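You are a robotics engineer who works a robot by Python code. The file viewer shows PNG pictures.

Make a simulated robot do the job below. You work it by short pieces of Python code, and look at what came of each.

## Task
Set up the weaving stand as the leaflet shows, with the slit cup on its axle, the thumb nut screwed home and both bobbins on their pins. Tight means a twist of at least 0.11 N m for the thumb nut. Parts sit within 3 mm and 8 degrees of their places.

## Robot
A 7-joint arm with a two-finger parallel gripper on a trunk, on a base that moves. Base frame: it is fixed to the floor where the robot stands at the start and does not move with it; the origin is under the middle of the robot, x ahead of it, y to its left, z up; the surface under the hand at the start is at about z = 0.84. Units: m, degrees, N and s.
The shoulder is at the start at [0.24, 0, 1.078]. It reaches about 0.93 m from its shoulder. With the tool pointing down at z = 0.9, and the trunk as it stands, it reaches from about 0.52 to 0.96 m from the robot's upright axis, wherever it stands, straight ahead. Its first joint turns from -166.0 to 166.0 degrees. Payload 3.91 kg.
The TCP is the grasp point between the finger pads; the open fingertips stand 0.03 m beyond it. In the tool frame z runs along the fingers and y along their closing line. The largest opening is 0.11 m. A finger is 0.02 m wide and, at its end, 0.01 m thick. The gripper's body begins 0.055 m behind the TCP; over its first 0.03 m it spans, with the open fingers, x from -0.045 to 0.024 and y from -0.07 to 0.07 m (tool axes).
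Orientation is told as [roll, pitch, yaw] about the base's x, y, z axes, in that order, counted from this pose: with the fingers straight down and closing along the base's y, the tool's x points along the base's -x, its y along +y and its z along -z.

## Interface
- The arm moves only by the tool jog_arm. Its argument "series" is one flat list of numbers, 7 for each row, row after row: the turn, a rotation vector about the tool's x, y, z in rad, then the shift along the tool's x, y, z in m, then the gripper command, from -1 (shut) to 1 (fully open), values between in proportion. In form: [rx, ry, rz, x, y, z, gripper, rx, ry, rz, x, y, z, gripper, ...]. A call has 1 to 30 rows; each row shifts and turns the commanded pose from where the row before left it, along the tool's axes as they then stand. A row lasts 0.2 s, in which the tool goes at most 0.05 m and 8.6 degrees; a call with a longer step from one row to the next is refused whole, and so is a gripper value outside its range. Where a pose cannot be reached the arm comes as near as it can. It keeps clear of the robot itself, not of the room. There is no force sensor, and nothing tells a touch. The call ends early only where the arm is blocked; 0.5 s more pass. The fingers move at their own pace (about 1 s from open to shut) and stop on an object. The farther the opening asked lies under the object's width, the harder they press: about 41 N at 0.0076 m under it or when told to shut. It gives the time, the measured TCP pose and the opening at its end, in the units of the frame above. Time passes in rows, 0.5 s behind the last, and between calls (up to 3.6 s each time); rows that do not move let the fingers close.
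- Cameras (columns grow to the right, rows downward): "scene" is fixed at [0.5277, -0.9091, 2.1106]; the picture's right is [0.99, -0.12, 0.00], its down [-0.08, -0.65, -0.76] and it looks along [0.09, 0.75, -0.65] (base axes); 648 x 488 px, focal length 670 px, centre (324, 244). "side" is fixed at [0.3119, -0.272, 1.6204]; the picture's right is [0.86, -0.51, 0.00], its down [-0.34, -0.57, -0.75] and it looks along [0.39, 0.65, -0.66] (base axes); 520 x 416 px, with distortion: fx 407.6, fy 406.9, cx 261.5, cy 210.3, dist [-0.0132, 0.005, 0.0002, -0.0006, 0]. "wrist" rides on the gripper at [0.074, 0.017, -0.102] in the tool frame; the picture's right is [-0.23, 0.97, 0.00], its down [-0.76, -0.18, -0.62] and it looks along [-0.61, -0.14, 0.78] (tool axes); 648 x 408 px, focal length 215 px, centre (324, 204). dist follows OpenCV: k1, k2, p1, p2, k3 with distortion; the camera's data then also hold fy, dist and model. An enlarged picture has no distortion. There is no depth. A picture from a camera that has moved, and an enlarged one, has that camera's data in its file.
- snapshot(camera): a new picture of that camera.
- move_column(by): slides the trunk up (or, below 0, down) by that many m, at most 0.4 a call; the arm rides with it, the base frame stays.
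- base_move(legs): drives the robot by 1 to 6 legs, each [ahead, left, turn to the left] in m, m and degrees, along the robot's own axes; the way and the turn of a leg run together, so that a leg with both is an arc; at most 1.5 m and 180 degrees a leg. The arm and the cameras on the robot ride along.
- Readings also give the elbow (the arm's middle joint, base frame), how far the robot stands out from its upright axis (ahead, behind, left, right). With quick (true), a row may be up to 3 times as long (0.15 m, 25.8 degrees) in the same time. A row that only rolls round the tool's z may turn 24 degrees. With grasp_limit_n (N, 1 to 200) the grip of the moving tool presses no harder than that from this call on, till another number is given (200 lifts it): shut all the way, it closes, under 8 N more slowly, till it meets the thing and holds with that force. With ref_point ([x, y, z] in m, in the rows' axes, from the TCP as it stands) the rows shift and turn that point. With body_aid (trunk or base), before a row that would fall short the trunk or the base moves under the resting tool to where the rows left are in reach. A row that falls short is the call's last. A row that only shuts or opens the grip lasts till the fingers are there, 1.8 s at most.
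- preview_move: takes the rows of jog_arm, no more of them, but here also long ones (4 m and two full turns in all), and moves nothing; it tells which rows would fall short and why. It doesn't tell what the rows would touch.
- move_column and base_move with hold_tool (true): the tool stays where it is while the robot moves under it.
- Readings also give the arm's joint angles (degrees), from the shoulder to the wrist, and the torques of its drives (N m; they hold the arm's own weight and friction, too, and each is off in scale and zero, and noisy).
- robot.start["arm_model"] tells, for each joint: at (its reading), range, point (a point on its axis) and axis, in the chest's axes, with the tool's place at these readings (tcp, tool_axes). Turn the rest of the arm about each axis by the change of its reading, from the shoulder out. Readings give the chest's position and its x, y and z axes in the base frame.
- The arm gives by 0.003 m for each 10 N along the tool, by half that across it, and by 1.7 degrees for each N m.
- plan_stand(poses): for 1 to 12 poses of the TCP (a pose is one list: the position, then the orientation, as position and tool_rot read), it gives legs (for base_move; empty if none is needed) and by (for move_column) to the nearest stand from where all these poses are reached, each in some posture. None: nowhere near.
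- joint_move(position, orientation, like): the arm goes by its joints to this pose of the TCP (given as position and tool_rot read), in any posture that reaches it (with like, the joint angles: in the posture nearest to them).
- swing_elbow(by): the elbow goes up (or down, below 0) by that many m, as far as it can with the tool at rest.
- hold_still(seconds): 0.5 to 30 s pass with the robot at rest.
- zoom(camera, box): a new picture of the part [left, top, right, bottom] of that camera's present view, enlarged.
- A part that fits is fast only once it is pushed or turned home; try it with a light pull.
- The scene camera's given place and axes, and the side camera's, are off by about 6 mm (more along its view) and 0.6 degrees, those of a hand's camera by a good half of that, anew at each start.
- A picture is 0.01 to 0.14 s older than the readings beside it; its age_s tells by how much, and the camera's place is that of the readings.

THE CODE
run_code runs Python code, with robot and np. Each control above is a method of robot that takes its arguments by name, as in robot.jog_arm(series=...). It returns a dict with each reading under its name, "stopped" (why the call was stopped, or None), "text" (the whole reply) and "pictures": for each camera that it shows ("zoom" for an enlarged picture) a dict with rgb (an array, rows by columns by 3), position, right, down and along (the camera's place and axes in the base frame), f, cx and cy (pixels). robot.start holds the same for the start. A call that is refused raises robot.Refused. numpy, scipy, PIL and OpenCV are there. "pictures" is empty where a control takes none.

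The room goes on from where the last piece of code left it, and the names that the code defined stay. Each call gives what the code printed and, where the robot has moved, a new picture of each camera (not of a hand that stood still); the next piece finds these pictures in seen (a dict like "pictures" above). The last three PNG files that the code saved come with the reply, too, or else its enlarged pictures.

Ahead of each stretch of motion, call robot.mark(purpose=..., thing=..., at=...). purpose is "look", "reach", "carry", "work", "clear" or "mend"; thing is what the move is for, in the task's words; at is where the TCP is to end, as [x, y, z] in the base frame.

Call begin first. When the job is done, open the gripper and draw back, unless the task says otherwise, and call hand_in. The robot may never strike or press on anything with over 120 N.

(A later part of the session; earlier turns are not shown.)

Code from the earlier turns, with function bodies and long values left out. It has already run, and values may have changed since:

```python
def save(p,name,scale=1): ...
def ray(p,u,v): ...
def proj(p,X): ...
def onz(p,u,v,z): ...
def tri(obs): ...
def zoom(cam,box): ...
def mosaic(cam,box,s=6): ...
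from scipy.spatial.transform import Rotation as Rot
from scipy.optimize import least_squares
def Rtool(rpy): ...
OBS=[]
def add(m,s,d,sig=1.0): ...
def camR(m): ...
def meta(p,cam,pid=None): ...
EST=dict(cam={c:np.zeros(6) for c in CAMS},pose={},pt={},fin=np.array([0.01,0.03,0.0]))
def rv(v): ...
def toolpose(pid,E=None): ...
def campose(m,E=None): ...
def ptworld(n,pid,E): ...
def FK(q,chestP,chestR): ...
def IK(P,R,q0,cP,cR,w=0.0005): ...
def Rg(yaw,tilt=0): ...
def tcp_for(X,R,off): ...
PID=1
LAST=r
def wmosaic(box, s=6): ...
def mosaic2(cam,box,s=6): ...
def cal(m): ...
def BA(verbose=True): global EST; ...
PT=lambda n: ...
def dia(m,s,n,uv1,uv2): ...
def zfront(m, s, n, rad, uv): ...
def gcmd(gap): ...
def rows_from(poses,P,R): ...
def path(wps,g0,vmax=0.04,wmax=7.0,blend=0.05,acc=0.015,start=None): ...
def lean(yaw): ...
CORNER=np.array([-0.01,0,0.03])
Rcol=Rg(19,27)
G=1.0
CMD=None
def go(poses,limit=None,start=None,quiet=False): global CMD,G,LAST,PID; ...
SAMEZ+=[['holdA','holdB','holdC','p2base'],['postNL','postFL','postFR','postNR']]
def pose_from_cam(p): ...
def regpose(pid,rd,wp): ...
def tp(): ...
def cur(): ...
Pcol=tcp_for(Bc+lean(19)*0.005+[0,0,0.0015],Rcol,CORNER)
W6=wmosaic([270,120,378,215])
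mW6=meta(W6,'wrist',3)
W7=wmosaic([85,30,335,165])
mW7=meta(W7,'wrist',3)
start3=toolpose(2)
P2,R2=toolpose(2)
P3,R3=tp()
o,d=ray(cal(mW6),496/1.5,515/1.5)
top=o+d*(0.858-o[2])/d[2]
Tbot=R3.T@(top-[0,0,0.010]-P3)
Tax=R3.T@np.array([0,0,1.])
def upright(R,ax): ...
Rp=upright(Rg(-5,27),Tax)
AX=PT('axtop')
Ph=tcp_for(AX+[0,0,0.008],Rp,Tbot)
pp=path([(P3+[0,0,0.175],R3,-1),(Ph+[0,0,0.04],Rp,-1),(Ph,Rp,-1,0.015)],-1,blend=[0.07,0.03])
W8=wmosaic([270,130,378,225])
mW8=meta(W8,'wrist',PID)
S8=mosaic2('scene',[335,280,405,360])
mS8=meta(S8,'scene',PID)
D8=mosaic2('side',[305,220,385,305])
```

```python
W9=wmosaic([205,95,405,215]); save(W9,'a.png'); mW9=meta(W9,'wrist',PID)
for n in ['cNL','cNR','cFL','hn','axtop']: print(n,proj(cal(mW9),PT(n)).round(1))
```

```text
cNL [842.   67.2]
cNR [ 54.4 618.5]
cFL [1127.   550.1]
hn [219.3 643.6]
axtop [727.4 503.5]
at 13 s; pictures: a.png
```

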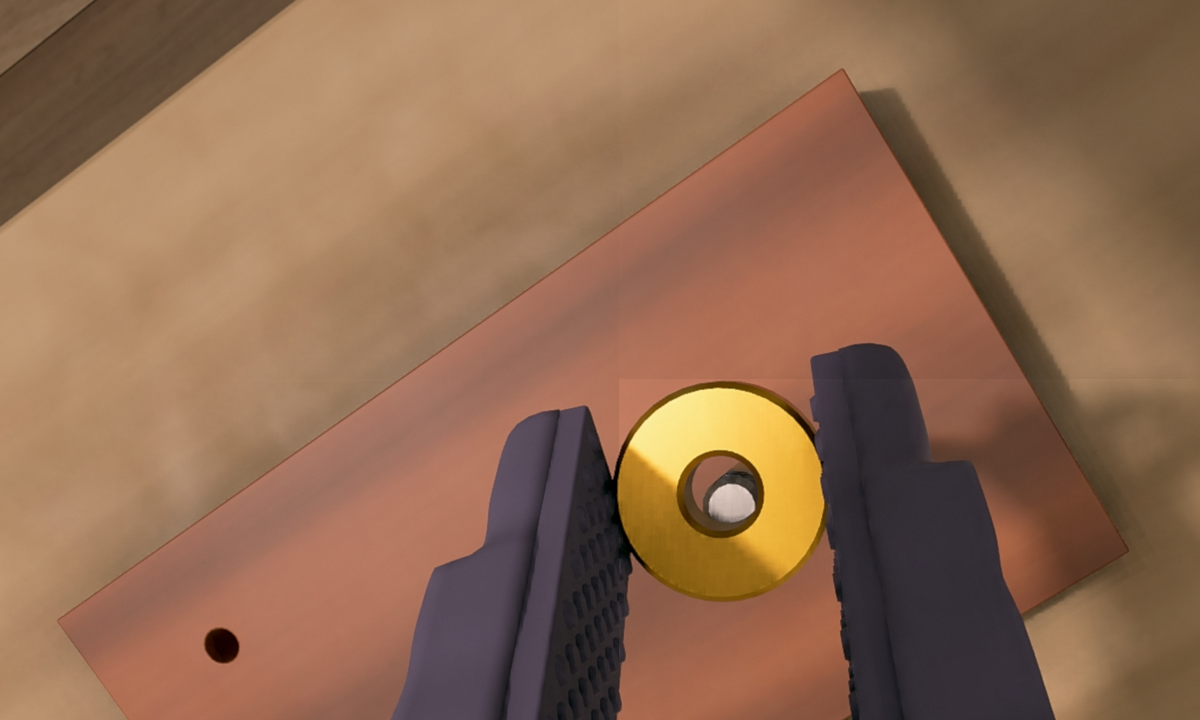

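```python
add(mW9,1,{'cNL':(843,69),'cNR':(58,621),'cFL':(1128,550),'hn':(222,645),'axtop':(732,503.3)},1.2)
add(mS8,2,{'F++':(312,304)},2)
BA(['axtop','axbase','hn','hf'])
P,R=tp(); print('pose err vs cmd',((P-Ph)*1000).round(2))
print('collar bottom - axle top',((P+R@Tbot-PT('axtop'))*1000).round(2),'axis',(R@Tax).round(4))
print(proj(cal(mW8),P+R@(Tbot+Tax*.01))*1.5)
```

```text
rms 0.39
scene [ 0.8  3.3 10.4] [-0.07 -0.42  0.15] 0.002 sd [2.3 2.3 6.4] [0.08 0.08 0.09]
side [ 3.   2.8 -5.3] [-0.21 -0.14  0.02] 0.0022 sd [1.5 1.6 3.3] [0.08 0.08 0.09]
wrist [-0.5  1.3 -4.2] [0.12 0.13 0.15] -0.002 sd [0.2 0.6 1. ] [0.1  0.08 0.07]
fin [0.0097 0.0299 0.0006]
pose 1 [-0.27  0.34 -0.19] [ 0.   -0.02  0.01]
pose 2 [-0.46 -0.4   0.07] [ 0.02 -0.02  0.03]
pose 3 [ 0.72  0.24 -0.61] [ 0.05  0.02 -0.02]
pose 4 [-0.06 -0.29  0.42] [ 0.03  0.03 -0.07]
axbase [0.7388 0.1207 0.8651] [0.6 0.5 1.1]
axtop [0.7387 0.1207 0.9976] [0.5 0.5 1. ]
hf [ 0.81   -0.0061  0.8651] [0.8 0.7 1.1]
hn [ 0.7449 -0.0247  0.8651] [0.7 0.7 1.1]
pose err vs cmd [-2.19  0.78 -3.53]
collar bottom - axle top [-2.5   0.72  4.87] axis [ 0.0067 -0.0037  1.    ]
[496.09539271 425.52688362]
at 13 s; pictures: none, as the robot has not moved
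```

```python
P,R=tp(); Ru=upright(R,Tax)
Pa=tcp_for(PT('axtop')+[0,0,0.004],Ru,Tbot)
pp=path([(Pa,Ru,-1,0.003),(Pa-[0,0,0.016],Ru,-1,0.004)],-1,blend=0.001,acc=0.002)
print(len(pp))
r=go(pp)
W=wmosaic([205,95,405,215]); save(W,'a.png'); mW=meta(W,'wrist',PID)
for n in ['cNL','cNR','cFL','hn','axtop']: print(n,proj(cal(mW),PT(n)).round(1))
```

```text
6
pid 5 t 14.4 pos [0.7487, 0.12, 1.0213] [0.3, 26.5, -5.1] gap 0.0249 err mm [ 0.  -1.4  0.9] deg [ 0.1  -0.18 -0.04] 
  q [78.2, 111.5, -94.8, 85.4, -56.2, 111.1, -152.9] tau [0.71, 15.75, 7.01, -2.43, 0.34, 0.43, -0.1] elbow [0.4896, 0.0153, 1.2068] chest z 1.0765
cNL [848.8  26.2]
cNR [ 20.9 615.2]
cFL [1150.8  539.2]
hn [194.1 640.8]
axtop [730.9 490.6]
at 14 s; pictures: scene, wrist, side, a.png
```

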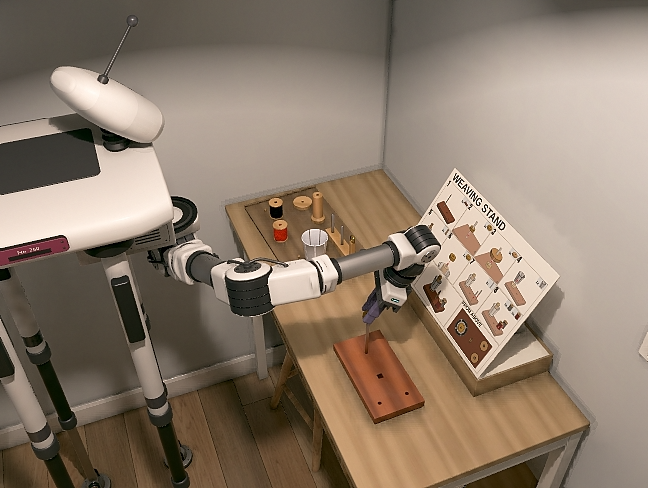

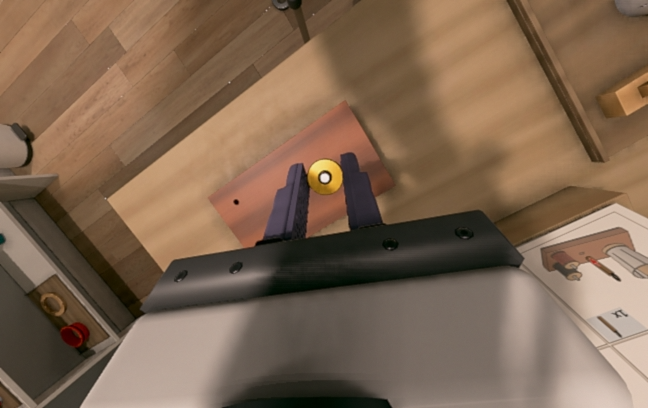

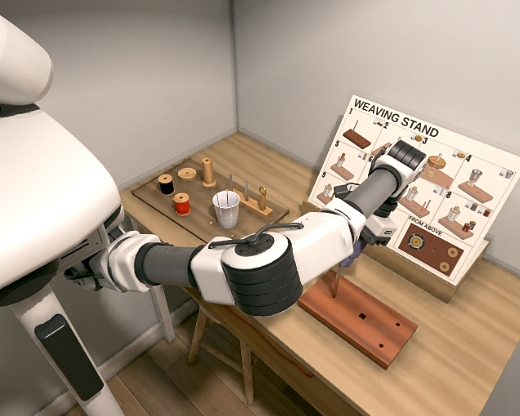

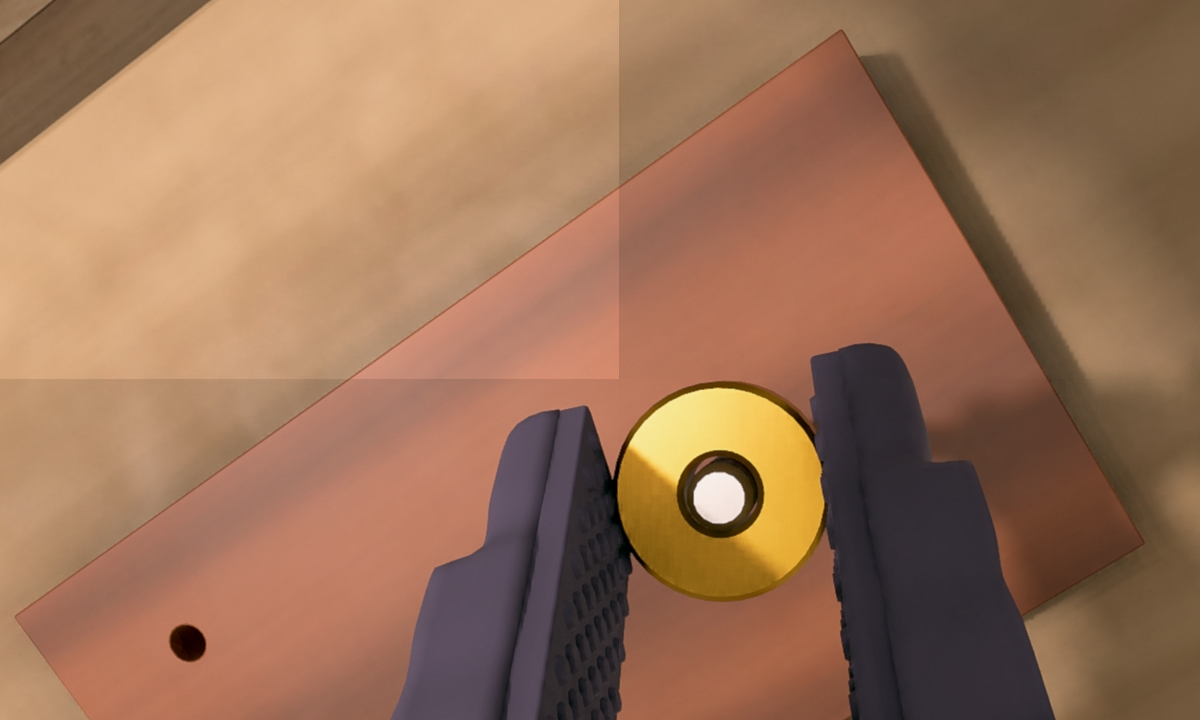

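```python
add(mW,1,{'cNL':(842,30),'cNR':(15,616),'cFL':(1144,543),'hn':(188,643),'axtop':(719,497)},1.2)
BA(['axtop','axbase'])
P,R=tp(); print('collar bottom - axle top',((P+R@Tbot-PT('axtop'))*1000).round(2),'axis',(R@Tax).round(4))
Ru=upright(R,Tax)
Pb=tcp_for(PT('axbase')+[0,0,0.002],Ru,Tbot)
print('axle tip in tool at the end',Ru.T@(PT('axtop')-Pb))
pp=path([(Pb,Ru,-1,0.014)],-1,acc=0.003)
r=go(pp)
S=mosaic2('scene',[335,290,415,370]); save(S,'a.png',2)
```

```text
rms 0.38
scene [0.8 3.4 9.8] [-0.08 -0.41  0.16] 0.0017 sd [2.3 2.3 6.4] [0.08 0.07 0.09]
side [ 3.1  2.9 -5.6] [-0.22 -0.14  0.03] 0.0018 sd [1.5 1.6 3.3] [0.08 0.08 0.08]
wrist [-0.5  1.3 -4.2] [0.11 0.13 0.14] -0.0022 sd [0.2 0.6 1. ] [0.09 0.07 0.07]
fin [0.0097 0.0299 0.0007]
pose 2 [-0.39 -0.45  0.04] [ 0.02 -0.02  0.02]
pose 3 [ 0.79  0.2  -0.65] [ 0.05  0.02 -0.02]
pose 4 [-0.   -0.69  0.44] [ 0.03  0.04 -0.09]
pose 5 [-0.23  1.11 -0.08] [ 0.01 -0.02  0.06]
axbase [0.7388 0.1203 0.8651] [0.5 0.4 1.1]
axtop [0.7388 0.1203 0.9976] [0.5 0.4 1. ]
collar bottom - axle top [ -0.15   0.15 -11.21] axis [-0.0034 -0.0019  1.    ]
axle tip in tool at the end [ 0.05217667 -0.00039689 -0.08357444]
pid 6 t 17.3 pos [0.7479, 0.1187, 0.8993] [-0.2, 26.6, -5.2] gap 0.0249 err mm [ 0.8 -0.4 -1.3] deg [-0.31 -0.13  0.01] 
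  q [77.4, 102.6, -102.5, 88.8, -64.6, 101.8, -151.8] tau [0.9, 15.93, 7.8, -2.18, 0.11, 0.42, -0.06] elbow [0.5018, 0.0048, 1.1483] chest z 1.0764
at 17 s; pictures: scene, wrist, side, a.png
```

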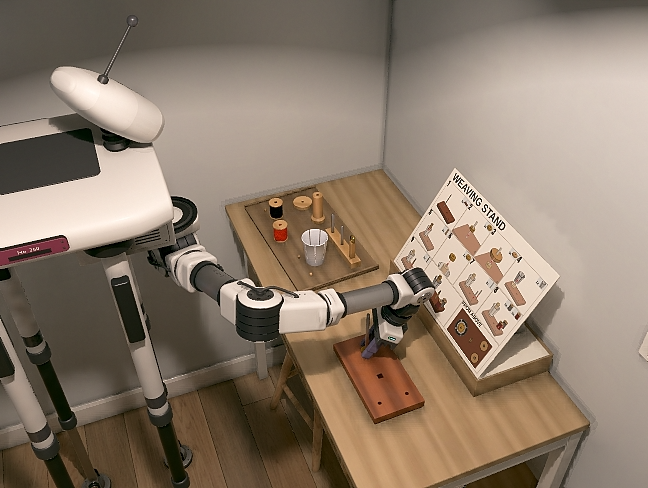

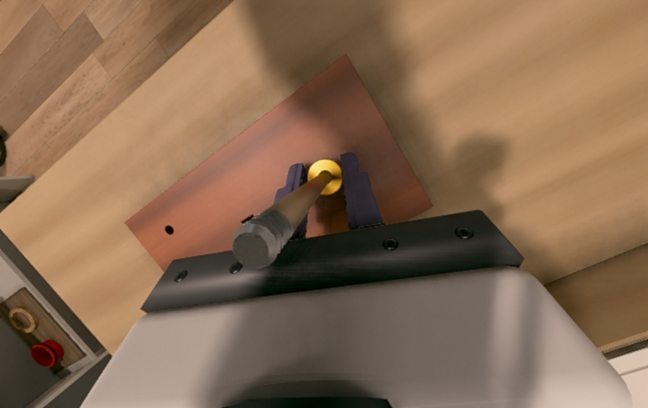

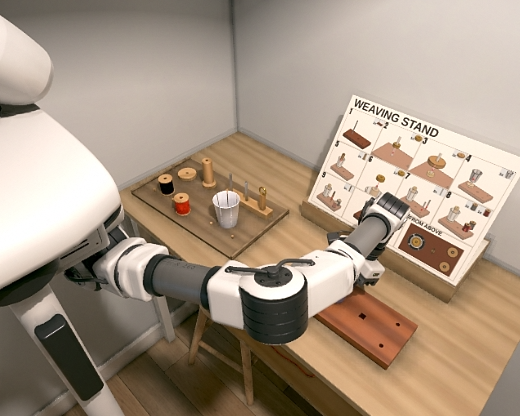

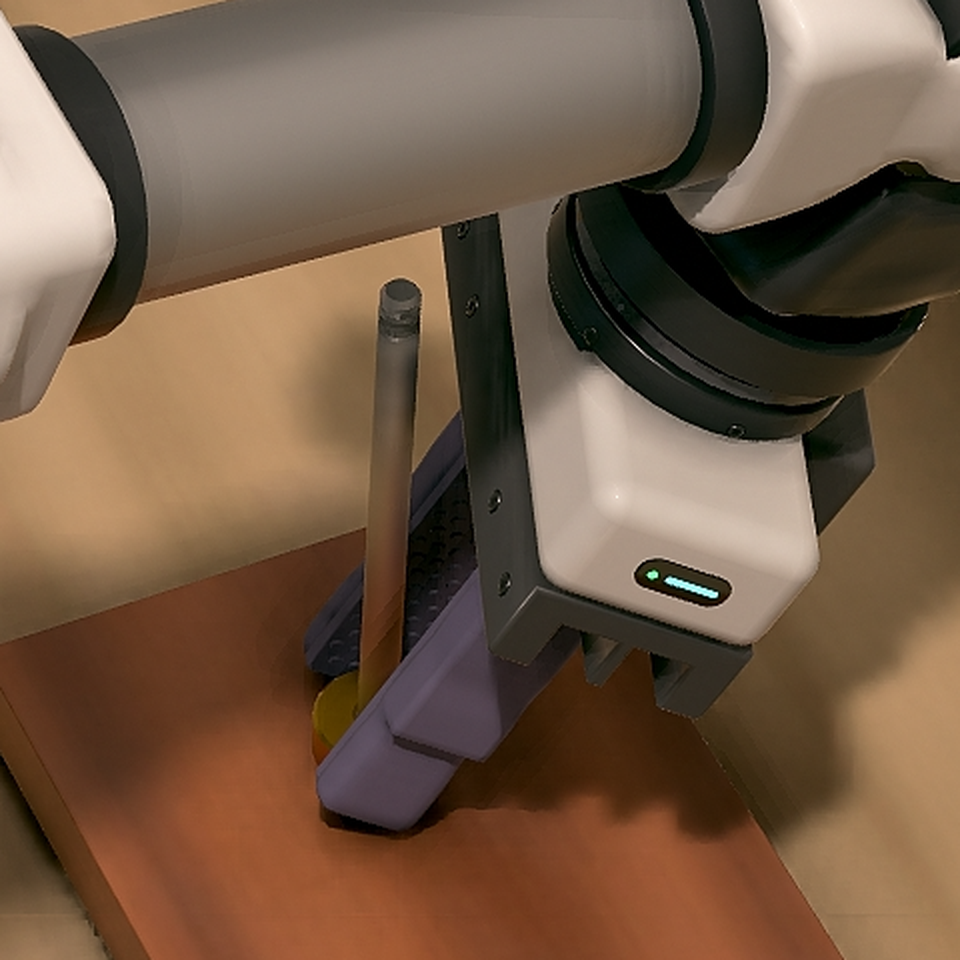

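```python
mw=cal(meta(seen['wrist'],'wrist',PID)); P,R=tp()
for u,v in [(166,257),(141,311),(480,210),(524,259),(535,275),(132,320)]:
    o,d=ray(mw,u,v); o=R.T@(o-P); d=R.T@d; print((o+d*(0.024-o[0])/d[0]).round(3))
Rd=Rg(19,27); Bd=PT('disc'); Bd[2]-=0.012
Pd=tcp_for(Bd+lean(19)*0.005+[0,0,0.0015],Rd,CORNER)
P,R=cur()
pp1=[(P,R,gcmd(0.042))]
pp2=path([(P+[0,0,0.2],R,gcmd(0.042)),(Pd+[0,0,0.19],Rd,gcmd(0.076)),(Pd+[0,0,0.035],Rd,gcmd(0.076),0.03)],gcmd(0.042),blend=[0.06,0.07])
print(len(pp2),robot.preview_move(series=rows_from(pp1+pp2+[(Pd,Rd,0)],P,R))['text'])
```

```text
[ 0.024 -0.057 -0.054]
[ 0.024 -0.052 -0.075]
[ 0.024  0.053 -0.057]
[ 0.024  0.053 -0.075]
[ 0.024  0.053 -0.079]
[ 0.024 -0.053 -0.078]
27 would fall short: row 7, 8 (row 7: the arm would meet the robot's body; short by 0.008 m and 0.0 degrees; another posture of the arm reaches the last pose; with body_aid the robot looks for a place from which the rows are in reach)
at 17 s; pictures: scene, wrist, side
```

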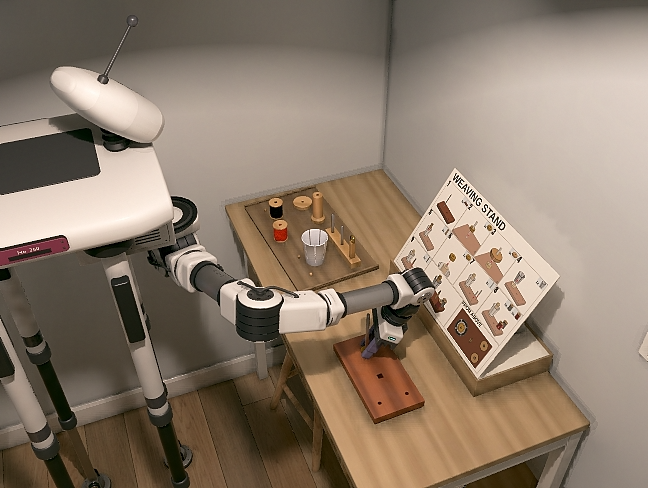

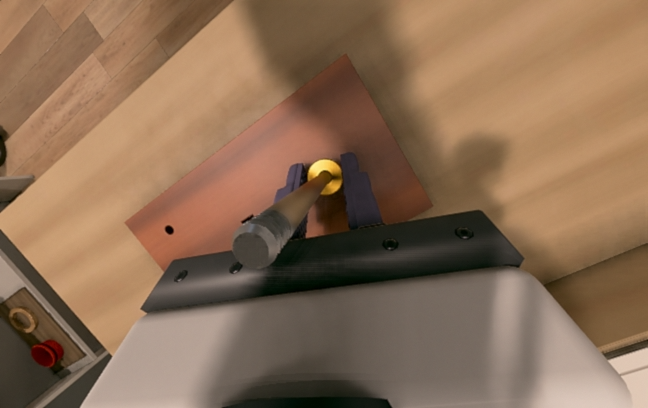

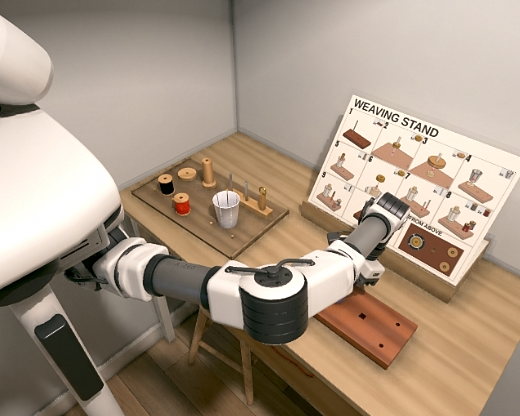

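```python
robot.mark(purpose='clear',thing='brass collar',at=[float(x) for x in P+[0,0,0.17]])
r=go(pp1)
def after(r):
    global PID,LAST
    wp=robot.snapshot(camera='wrist')['pictures']['wrist']; PID+=1; regpose(PID,r,wp); LAST=r
r=robot.move_column(by=0.08); after(r); print(r['text'])
P,R=cur()
pp2=path([(P+[0,0,0.11],R,gcmd(0.042)),(Pd+[0,0,0.19],Rd,gcmd(0.076)),(Pd+[0,0,0.035],Rd,gcmd(0.076),0.03)],gcmd(0.042),blend=[0.045,0.07])
pv=robot.preview_move(series=rows_from(pp2+[(Pd,Rd,0)],P,R))['text']; print(len(pp2),pv)
if pv.startswith('every'):
    robot.mark(purpose='reach',thing='wooden disc',at=[float(x) for x in Pd])
    r=go(pp2)
    W=wmosaic([230,90,430,240]); save(W,'a.png'); mW=meta(W,'wrist',PID)
    for n in ['disc','sleeve','black','red','pega']: print(n,proj(cal(mW),PT(n)).round(1))
```

```text
pid 7 t 18.1 pos [0.7483, 0.1178, 0.8984] [-0.2, 26.6, -5.2] gap 0.0418 err mm [ 0.6 -1.1  0.6] deg [ 0.04  0.01 -0.03] 
  q [77.5, 102.6, -102.5, 88.8, -64.6, 101.8, -151.9] tau [0.6, 16.8, 7.83, -1.11, 0.27, 0.47, -0.16] elbow [0.5007, 0.0046, 1.1456] chest z 1.0764
clock: 19.6
position: [0.7475, 0.1188, 0.9774]
tool_rot: [-0.2, 26.7, -5.2]
finger_gap: 0.0418
joint angles: [77.3, 103.0, -103.0, 88.8, -64.2, 101.4, -152.0]
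joint torques: [0.43, 16.86, 8.3, -1.37, 0.36, 0.48, -0.07]
elbow: [0.5034, 0.0067, 1.2288]
trunk travel left (down, up): [-0.673, 0.01]
robot x, y, heading: [0.0784, 0.2436, 14.2]
stands out: [0.758, 0.34, 0.34, 0.407]
chest position: [0.2132, 0.2793, 1.1562]
chest axes: [[0.9685, 0.2488, -0.0003], [-0.2488, 0.9685, 0.0001], [0.0003, 0.0, 1.0]]
25 every row is in reach
pid 9 t 25.0 pos [0.6569, 0.7452, 0.9203] [0.6, 26.8, 18.8] gap 0.0749 err mm [3.9 2.7 4.7] deg [ 0.32 -0.07 -0.49] 
  q [-1.1, 95.1, -106.8, 66.3, -54.8, 90.1, -121.6] tau [0.84, 18.91, 7.14, -1.74, 0.35, 0.17, -0.14] elbow [0.6469, 0.4309, 1.1786] chest z 1.1561
disc [576.3 466.9]
sleeve [-403.8  813.2]
black [ 198.2 -377.1]
red [-751.5 -389.5]
pega [ 534.2 -450.4]
at 25 s; pictures: scene, wrist, side, a.png
```

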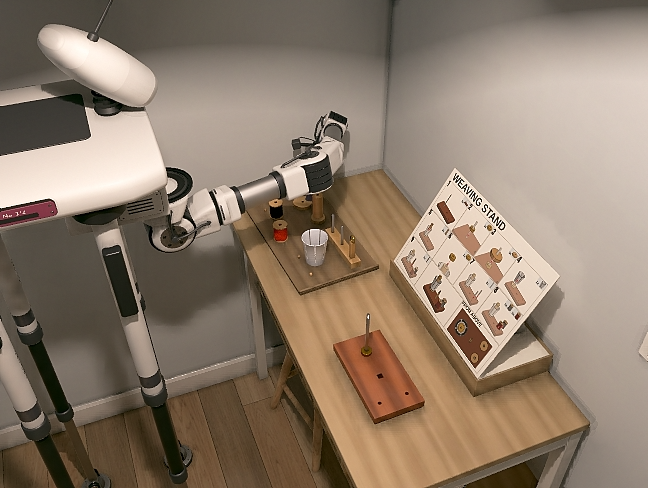

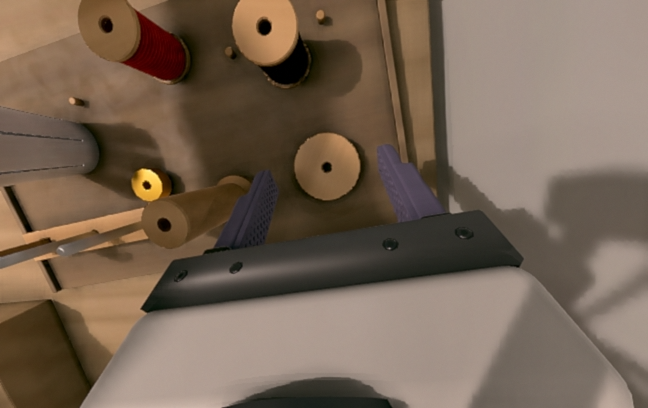

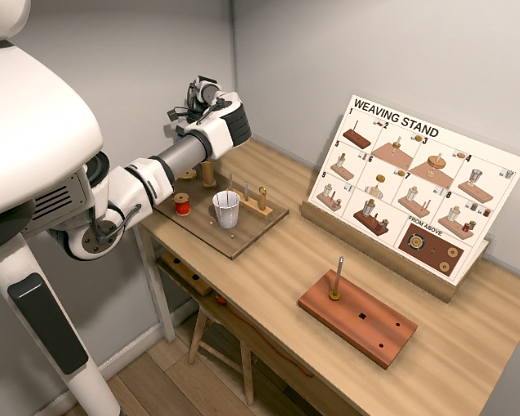

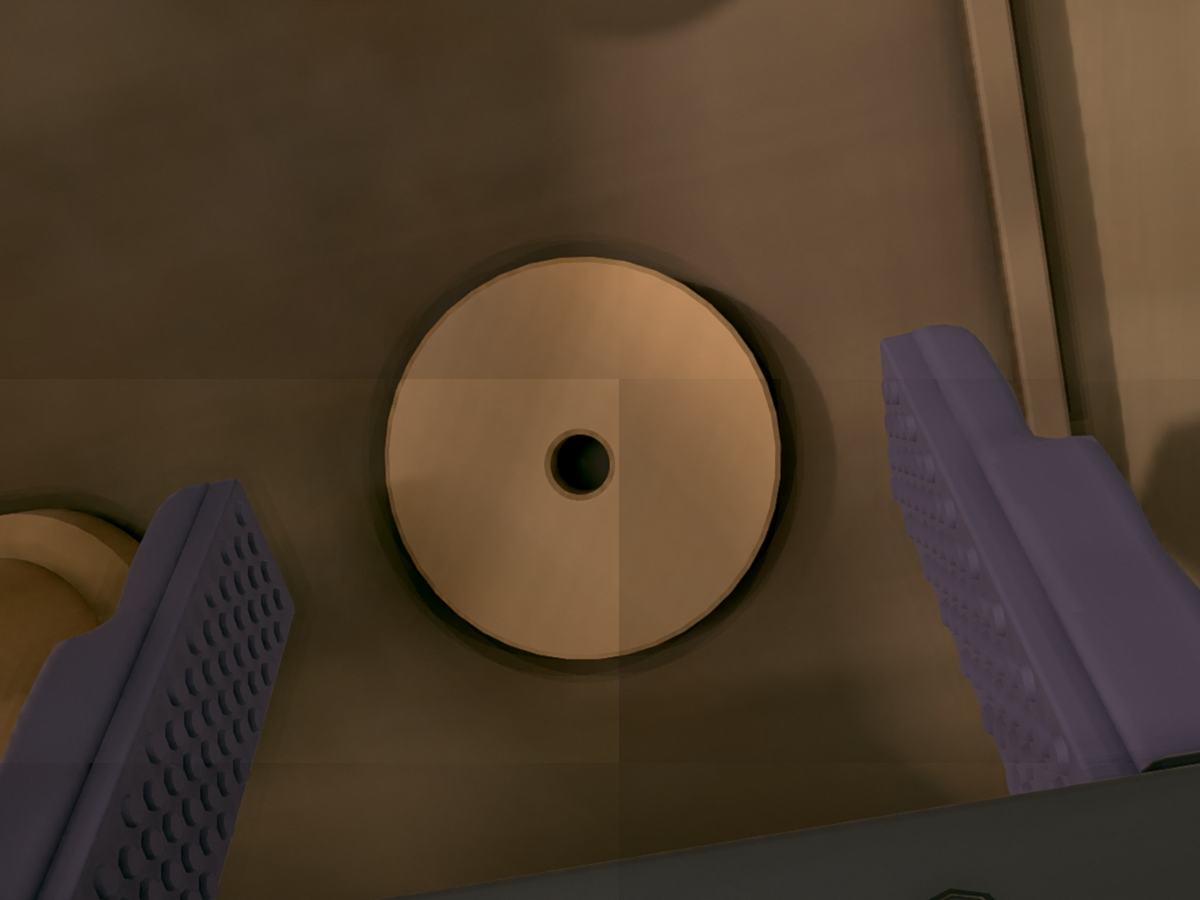

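```python
LOG=[(8,P.copy(),R.copy()),(9,CMD[0].copy(),CMD[1].copy())]
def fitT():
    def f(x):
        Q=rv(x[3:]); r=[]
        for pid,Pc,Rc in LOG:
            Pa,Ra=toolpose(pid); r+=list((Q@(Pc-[.7,.4,.95])+[.7,.4,.95]+x[:3]-Pa)/.001)+list(Rot.from_matrix(Q@Rc@Ra.T).as_rotvec()/np.radians(.25))
        return r
    x=least_squares(f,np.zeros(6),x_scale=.001).x; Q=rv(x[3:]); return Q,x[:3]+[.7,.4,.95]-Q@[.7,.4,.95]
def cmdpose():
    Q,t=fitT(); return Q@LOG[-1][1]+t,Q@LOG[-1][2]
def mv(wps,limit=None,fine=False,tail=None,dry=False,extra=None,**kw):
    """wps: wanted poses. fine: keep the present offset between command and arm."""
    Pc,Rc=cmdpose(); Pa,Ra=toolpose(PID)
    if fine:
        dQ=Rc@Ra.T; wps=[(np.array(w[0])+Pc-Pa,dQ@w[1])+tuple(w[2:]) for w in wps]
    pp=path(wps,G,start=(Pc,Rc),**kw) if wps else []
    end=pp[-1] if pp else (Pc,Rc,G)
    for g in (tail or []): pp.append((end[0],end[1],g))
    return run(pp,limit,dry,extra)
def run(pp,limit=None,dry=False,extra=None):
    Q,t=fitT(); Pc,Rc=Q@LOG[-1][1]+t,Q@LOG[-1][2]
    chk=pp+(extra or [])
    if len(chk)>30: chk=chk[::-1][::2][::-1]
    pv=robot.preview_move(series=rows_from(chk,Pc,Rc))['text']
    if dry or not pv.startswith('every'): print(len(pp),pv); return None
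    r=go(pp,limit=limit,start=(Pc,Rc)); LOG.append((PID,Q.T@(pp[-1][0]-t),Q.T@pp[-1][1])); return r
def look(box,names,fn='a.png',cam='wrist',s=1):
    W=mosaic2(cam,box); save(W,fn,s); m=meta(W,cam,PID); m['img']=W['rgb']
    for n in names: print(' ',n,(proj(cal(m),ptworld(n,PID,EST))*s).round(1))
    return m
add(mW,1,{'disc':(579.5,464)},1.5)
mWb=look([60,0,340,110],['black','red','pega','pegb'],'a.png')
mWc=look([40,150,220,270],['sleeve','nut','pin1'],'b.png')
```

```text
black [1218.2  162.9]
  red [268.5 150.5]
  pega [1554.2   89.6]
  pegb [ 62.6 603.3]
  sleeve [736.2 453.2]
  nut [631.9 214.3]
  pin1 [110.6 614.2]
at 25 s; pictures: a.png, b.png
```

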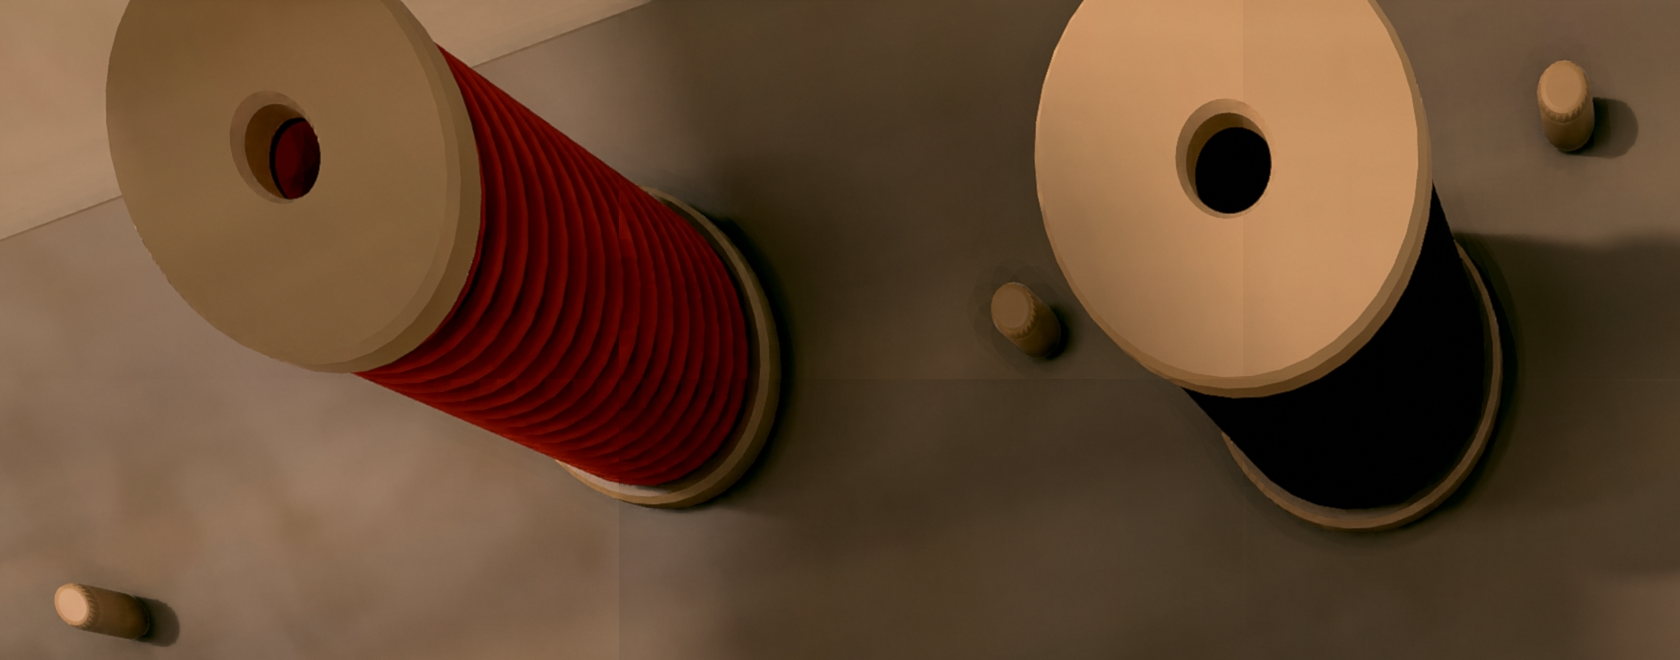

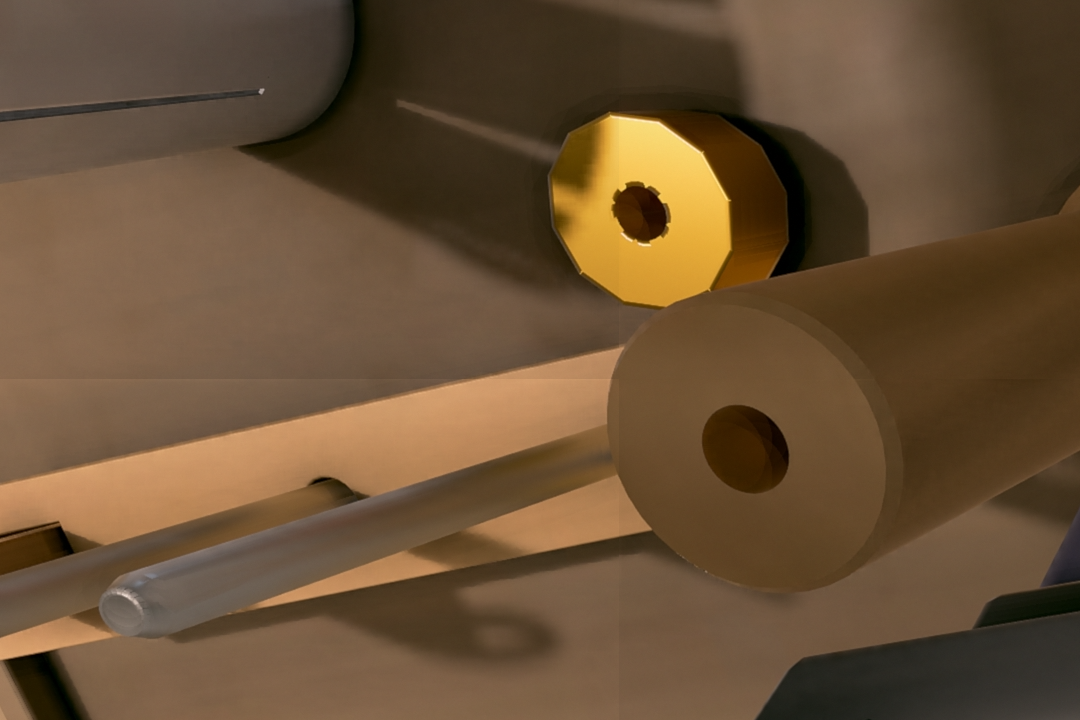

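```python
add(mWb,1,{'red':(275,147),'black':(1224.5,158),'pega':(1562,88),'pegb':(72,604)},2)
add(mWc,1,{'sleeve':(745.5,449),'nut':(641,213),'pin1':(121,610)},2)
BA(['disc','red','black','sleeve','nut'])
Bd=PT('disc'); Bd[2]-=0.012
Pd=tcp_for(Bd+lean(19)*0.005+[0,0,0.0015],Rd,CORNER)
print(((cmdpose()[0]-tp()[0])*1000).round(1))
r=mv([(Pd,Rd,gcmd(0.072))],limit=20,fine=True,tail=[-1.0],vmax=0.015,acc=0.006)
mW=look([250,100,410,230],['disc'])
```

```text
rms 0.38
scene [0.9 3.4 9.4] [-0.07 -0.42  0.15] 0.0013 sd [2.2 2.2 6.3] [0.07 0.07 0.08]
side [ 3.1  2.8 -5.9] [-0.22 -0.14  0.02] 0.0014 sd [1.4 1.6 3.2] [0.08 0.08 0.08]
wrist [-0.5  1.3 -4.3] [0.11 0.12 0.14] -0.0024 sd [0.2 0.6 1. ] [0.09 0.07 0.06]
fin [0.0097 0.0299 0.0007]
pose 3 [ 0.71  0.44 -0.72] [ 0.07  0.01 -0.02]
pose 4 [-0.02 -0.72  0.39] [ 0.03  0.04 -0.08]
pose 5 [-0.24  1.09 -0.12] [ 0.01 -0.02  0.07]
pose 9 [ 0.29 -0.41  0.24] [-0.04  0.01 -0.03]
black [0.559  0.6926 0.9001] [0.6 0.6 1. ]
disc [0.6421 0.7384 0.8598] [0.6 0.6 1.1]
nut [0.6791 0.5709 0.8633] [0.5 0.4 1. ]
red [0.5653 0.5855 0.9001] [0.6 0.6 1. ]
sleeve [0.6807 0.6568 0.9419] [0.5 0.5 1. ]
[-0.2 -0.7 -0.6]
pid 10 t 29.5 pos [0.6511, 0.741, 0.8793] [0.2, 26.8, 19.5] gap 0.0 err mm [ 0.  -0.3 -0.2] deg [-0.13 -0.22  0.14] 
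  q [-1.5, 91.9, -108.5, 66.3, -57.2, 87.7, -122.6] tau [0.69, 18.69, 7.11, -1.12, 0.45, 0.31, -0.08] elbow [0.6473, 0.4322, 1.1571] chest z 1.1561
  disc [457.  461.6]
at 30 s; pictures: scene, wrist, side, a.png
```

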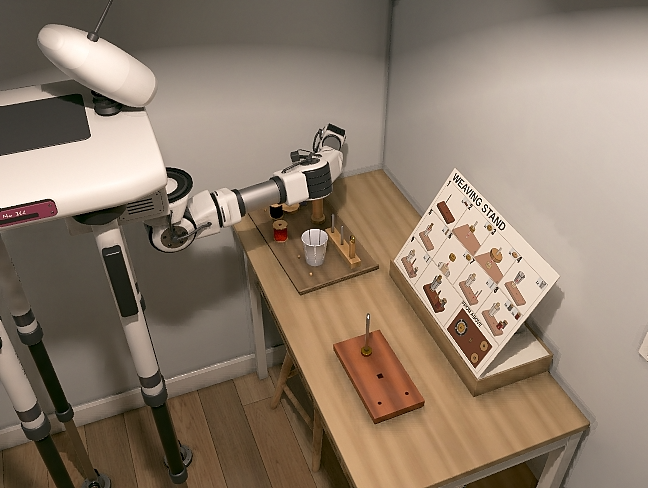

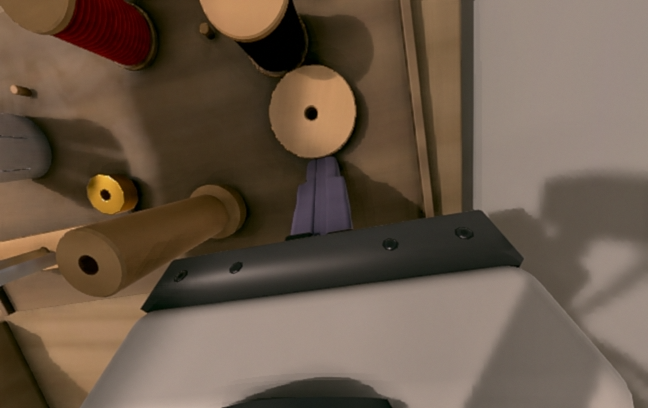

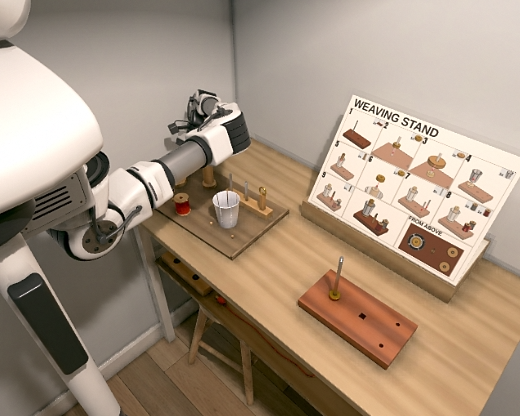

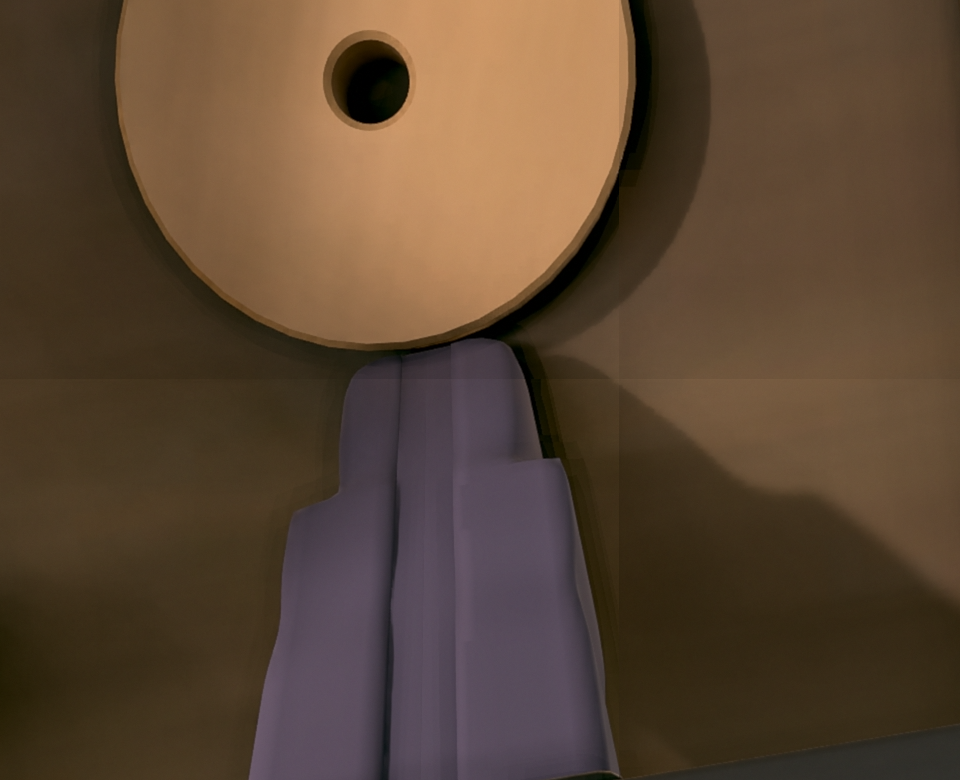

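```python
mW=look([170,0,370,170],['black'],'a.png')
mWc=look([40,160,150,300],['sleeve','nut'],'b.png')
```

```text
black [ 419.7 -105.5]
  sleeve [279.1 632.1]
  nut [386.4 209.3]
at 30 s; pictures: a.png, b.png
```

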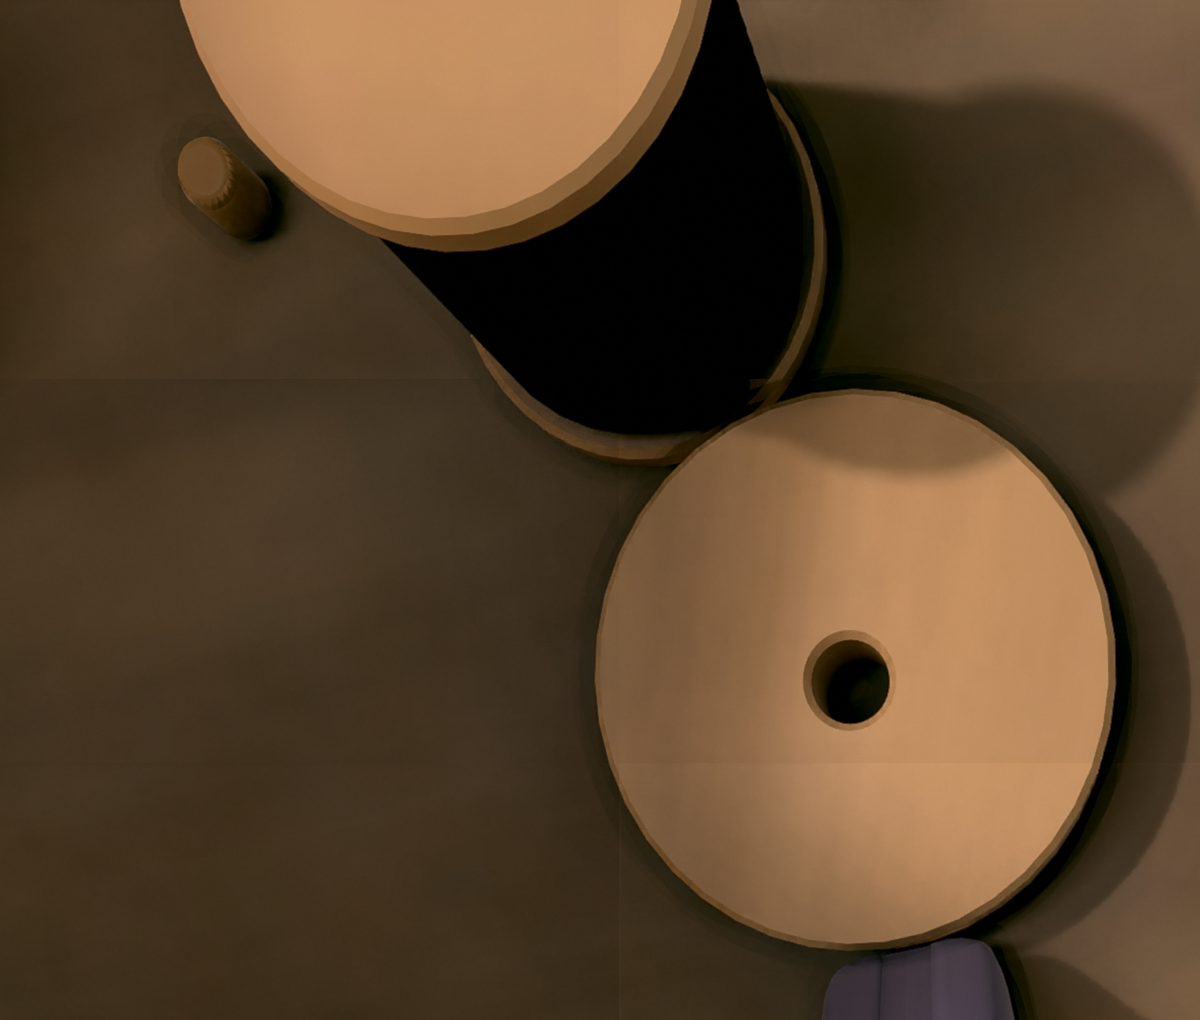

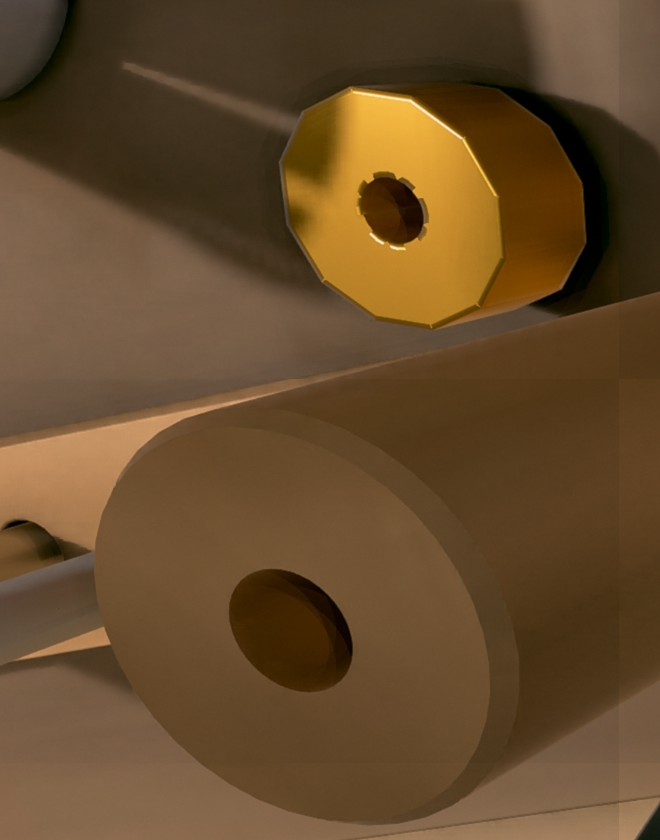

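```python
add(mWc,1,{'sleeve':(291,630),'nut':(393,211)},2)
add(mWb,1,{'pegd':(1013,306)},2); add(mW,1,{'pegd':(202,167)},2); SAMEZ[1].append('pegd')
BA(['disc'])
D2=onz(cal(mW),849.5,680,PT('disc')[2]); print('disc now',D2.round(4),'to black',np.linalg.norm((D2-PT('black'))[:2]))
EST['pt']['disc2']=D2
Rv=Rg(19,0); TIP=np.array([0,0,0.03])
Pd=tcp_for(D2+[0,0,-0.012+0.0015],Rv,TIP)
P,R=tp(); G=gcmd(0.076)
robot.mark(purpose='mend',thing='wooden disc',at=[float(x) for x in Pd])
r=mv([(P+[0,0,0.035],R,G),(Pd+[0,0,0.035],Rv,G),(Pd+[0,0,0.018],Rv,G,0.01)],blend=[0.015,0.012],vmax=0.02,wmax=7,acc=0.008)
mW=look([230,60,420,230],[])
```

```text
rms 0.37
scene [0.9 3.3 9.3] [-0.08 -0.42  0.15] 0.0013 sd [2.2 2.2 6.3] [0.07 0.07 0.08]
side [ 3.   2.8 -5.9] [-0.22 -0.14  0.02] 0.0014 sd [1.4 1.5 3.2] [0.08 0.08 0.08]
wrist [-0.5  1.3 -4.3] [0.11 0.11 0.14] -0.0023 sd [0.2 0.6 1. ] [0.09 0.07 0.06]
fin [0.0097 0.0299 0.0007]
pose 4 [-0.01 -0.73  0.37] [ 0.04  0.04 -0.08]
pose 5 [-0.23  1.07 -0.14] [ 0.02 -0.02  0.07]
pose 9 [ 0.28 -0.41  0.11] [-0.04  0.03 -0.01]
pose 10 [-0.07 -0.03  0.42] [-0.02 -0.01 -0.05]
disc [0.6421 0.7384 0.8597] [0.6 0.5 1. ]
disc now [0.602  0.7233 0.8597] to black 0.052883800545744486
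pid 11 t 32.5 pos [0.5999, 0.724, 0.8972] [0.2, 0.3, 19.3] gap 0.0764 err mm [-1.4  0.6 -1.8] deg [-0.02  0.2   0.21] 
  q [4.3, 107.0, -113.4, 100.5, -75.9, 64.5, -95.5] tau [0.08, 15.23, 7.51, -1.93, 0.01, -0.03, -0.17] elbow [0.651, 0.3938, 1.2487] chest z 1.1558
at 33 s; pictures: scene, wrist, side, a.png
```

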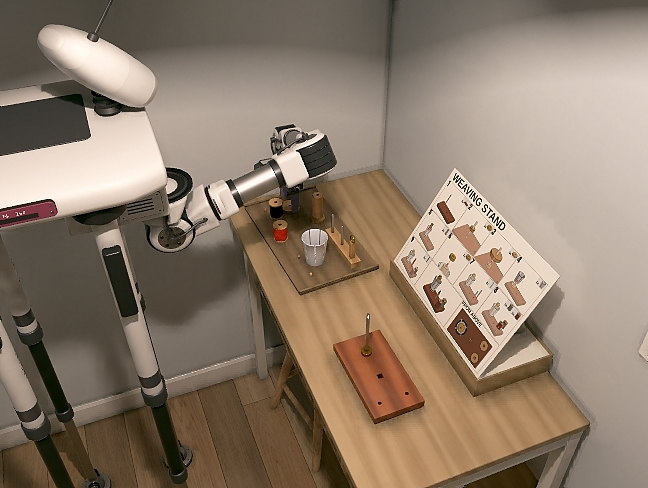

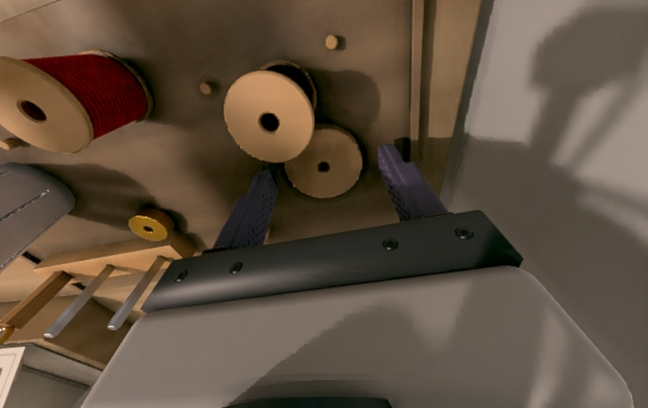

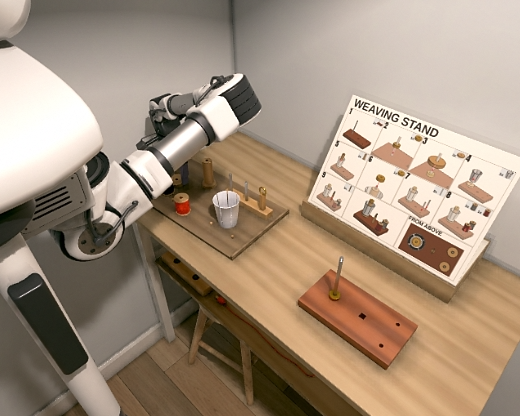

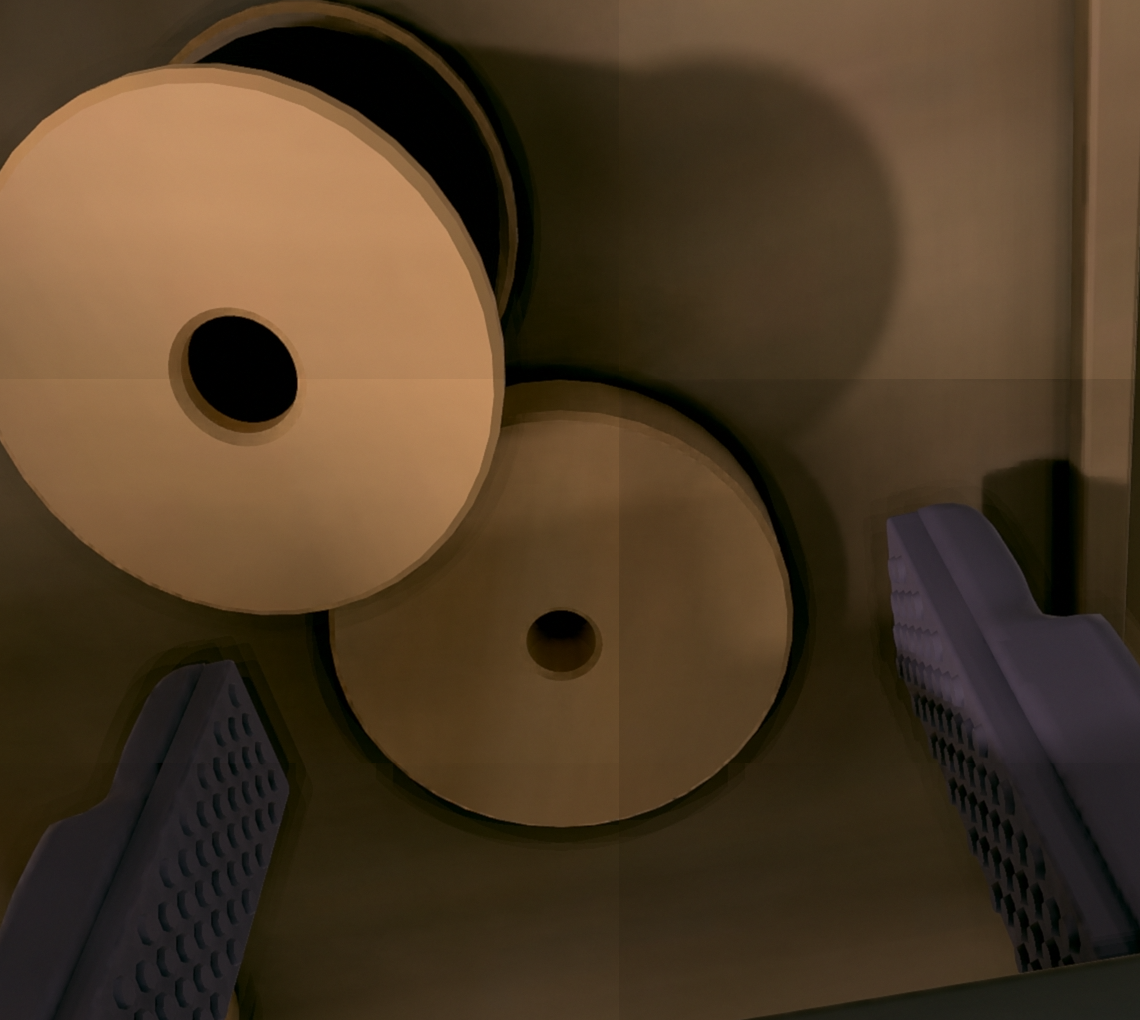

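```python
m10=[o[0] for o in OBS if o[1]=='pegd' and o[0]['pid']==10][0]
add(m10,1,{'disc2':(849.5,680)},1.5)
add(mW,1,{'disc2':(563.5,644),'black':(234,376)},2)
add(meta(seen['wrist'],'wrist',PID),1,{'red':(30.5,110.5),'pega':(331,41),'pegd':(205.5,88),'nut':(147,227.5)},0.7)
SAMEZ.append(['disc','disc2'])
BA(['disc2','black'])
Pd=tcp_for(PT('disc2')+[0,0,-0.012+0.0012],Rv,TIP)
r=mv([(Pd,Rv,G)],limit=20,fine=True,tail=[gcmd(0.054)],vmax=0.008,acc=0.004)
mW=look([230,60,420,230],['disc2','black'])
```

```text
rms 0.39
scene [0.9 2.9 8.9] [-0.09 -0.42  0.15] 0.0015 sd [2.2 2.2 6.3] [0.07 0.07 0.08]
side [ 3.   2.5 -5.9] [-0.24 -0.14  0.03] 0.0014 sd [1.4 1.5 3.2] [0.08 0.07 0.07]
wrist [-0.4  1.3 -4.5] [0.09 0.11 0.13] -0.0017 sd [0.2 0.5 0.9] [0.09 0.06 0.06]
fin [0.0097 0.0297 0.0007]
pose 5 [-0.25  1.06 -0.17] [ 0.02 -0.01  0.06]
pose 9 [ 0.29 -0.37 -0.14] [-0.04  0.02 -0.03]
pose 10 [-0.12  0.13  0.22] [-0.01 -0.03 -0.06]
pose 11 [ 0.01 -0.14  1.01] [-0.04 -0.04  0.08]
black [0.5592 0.6927 0.9   ] [0.5 0.4 0.9]
disc2 [0.602  0.7235 0.8595] [0.5 0.5 0.9]
pid 12 t 34.8 pos [0.6022, 0.7244, 0.8801] [0.0, -0.1, 18.7] gap 0.057 err mm [-0.   0.4  0.1] deg [-0.12 -0.05 -0.13] 
  q [3.7, 105.7, -115.0, 100.1, -77.8, 63.3, -94.3] tau [0.96, 15.51, 7.35, -1.2, 0.12, 0.06, 0.02] elbow [0.6499, 0.4025, 1.2392] chest z 1.1558
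  disc2 [567.7 700. ]
  black [177.3 432.6]
at 35 s; pictures: scene, wrist, side, a.png
```

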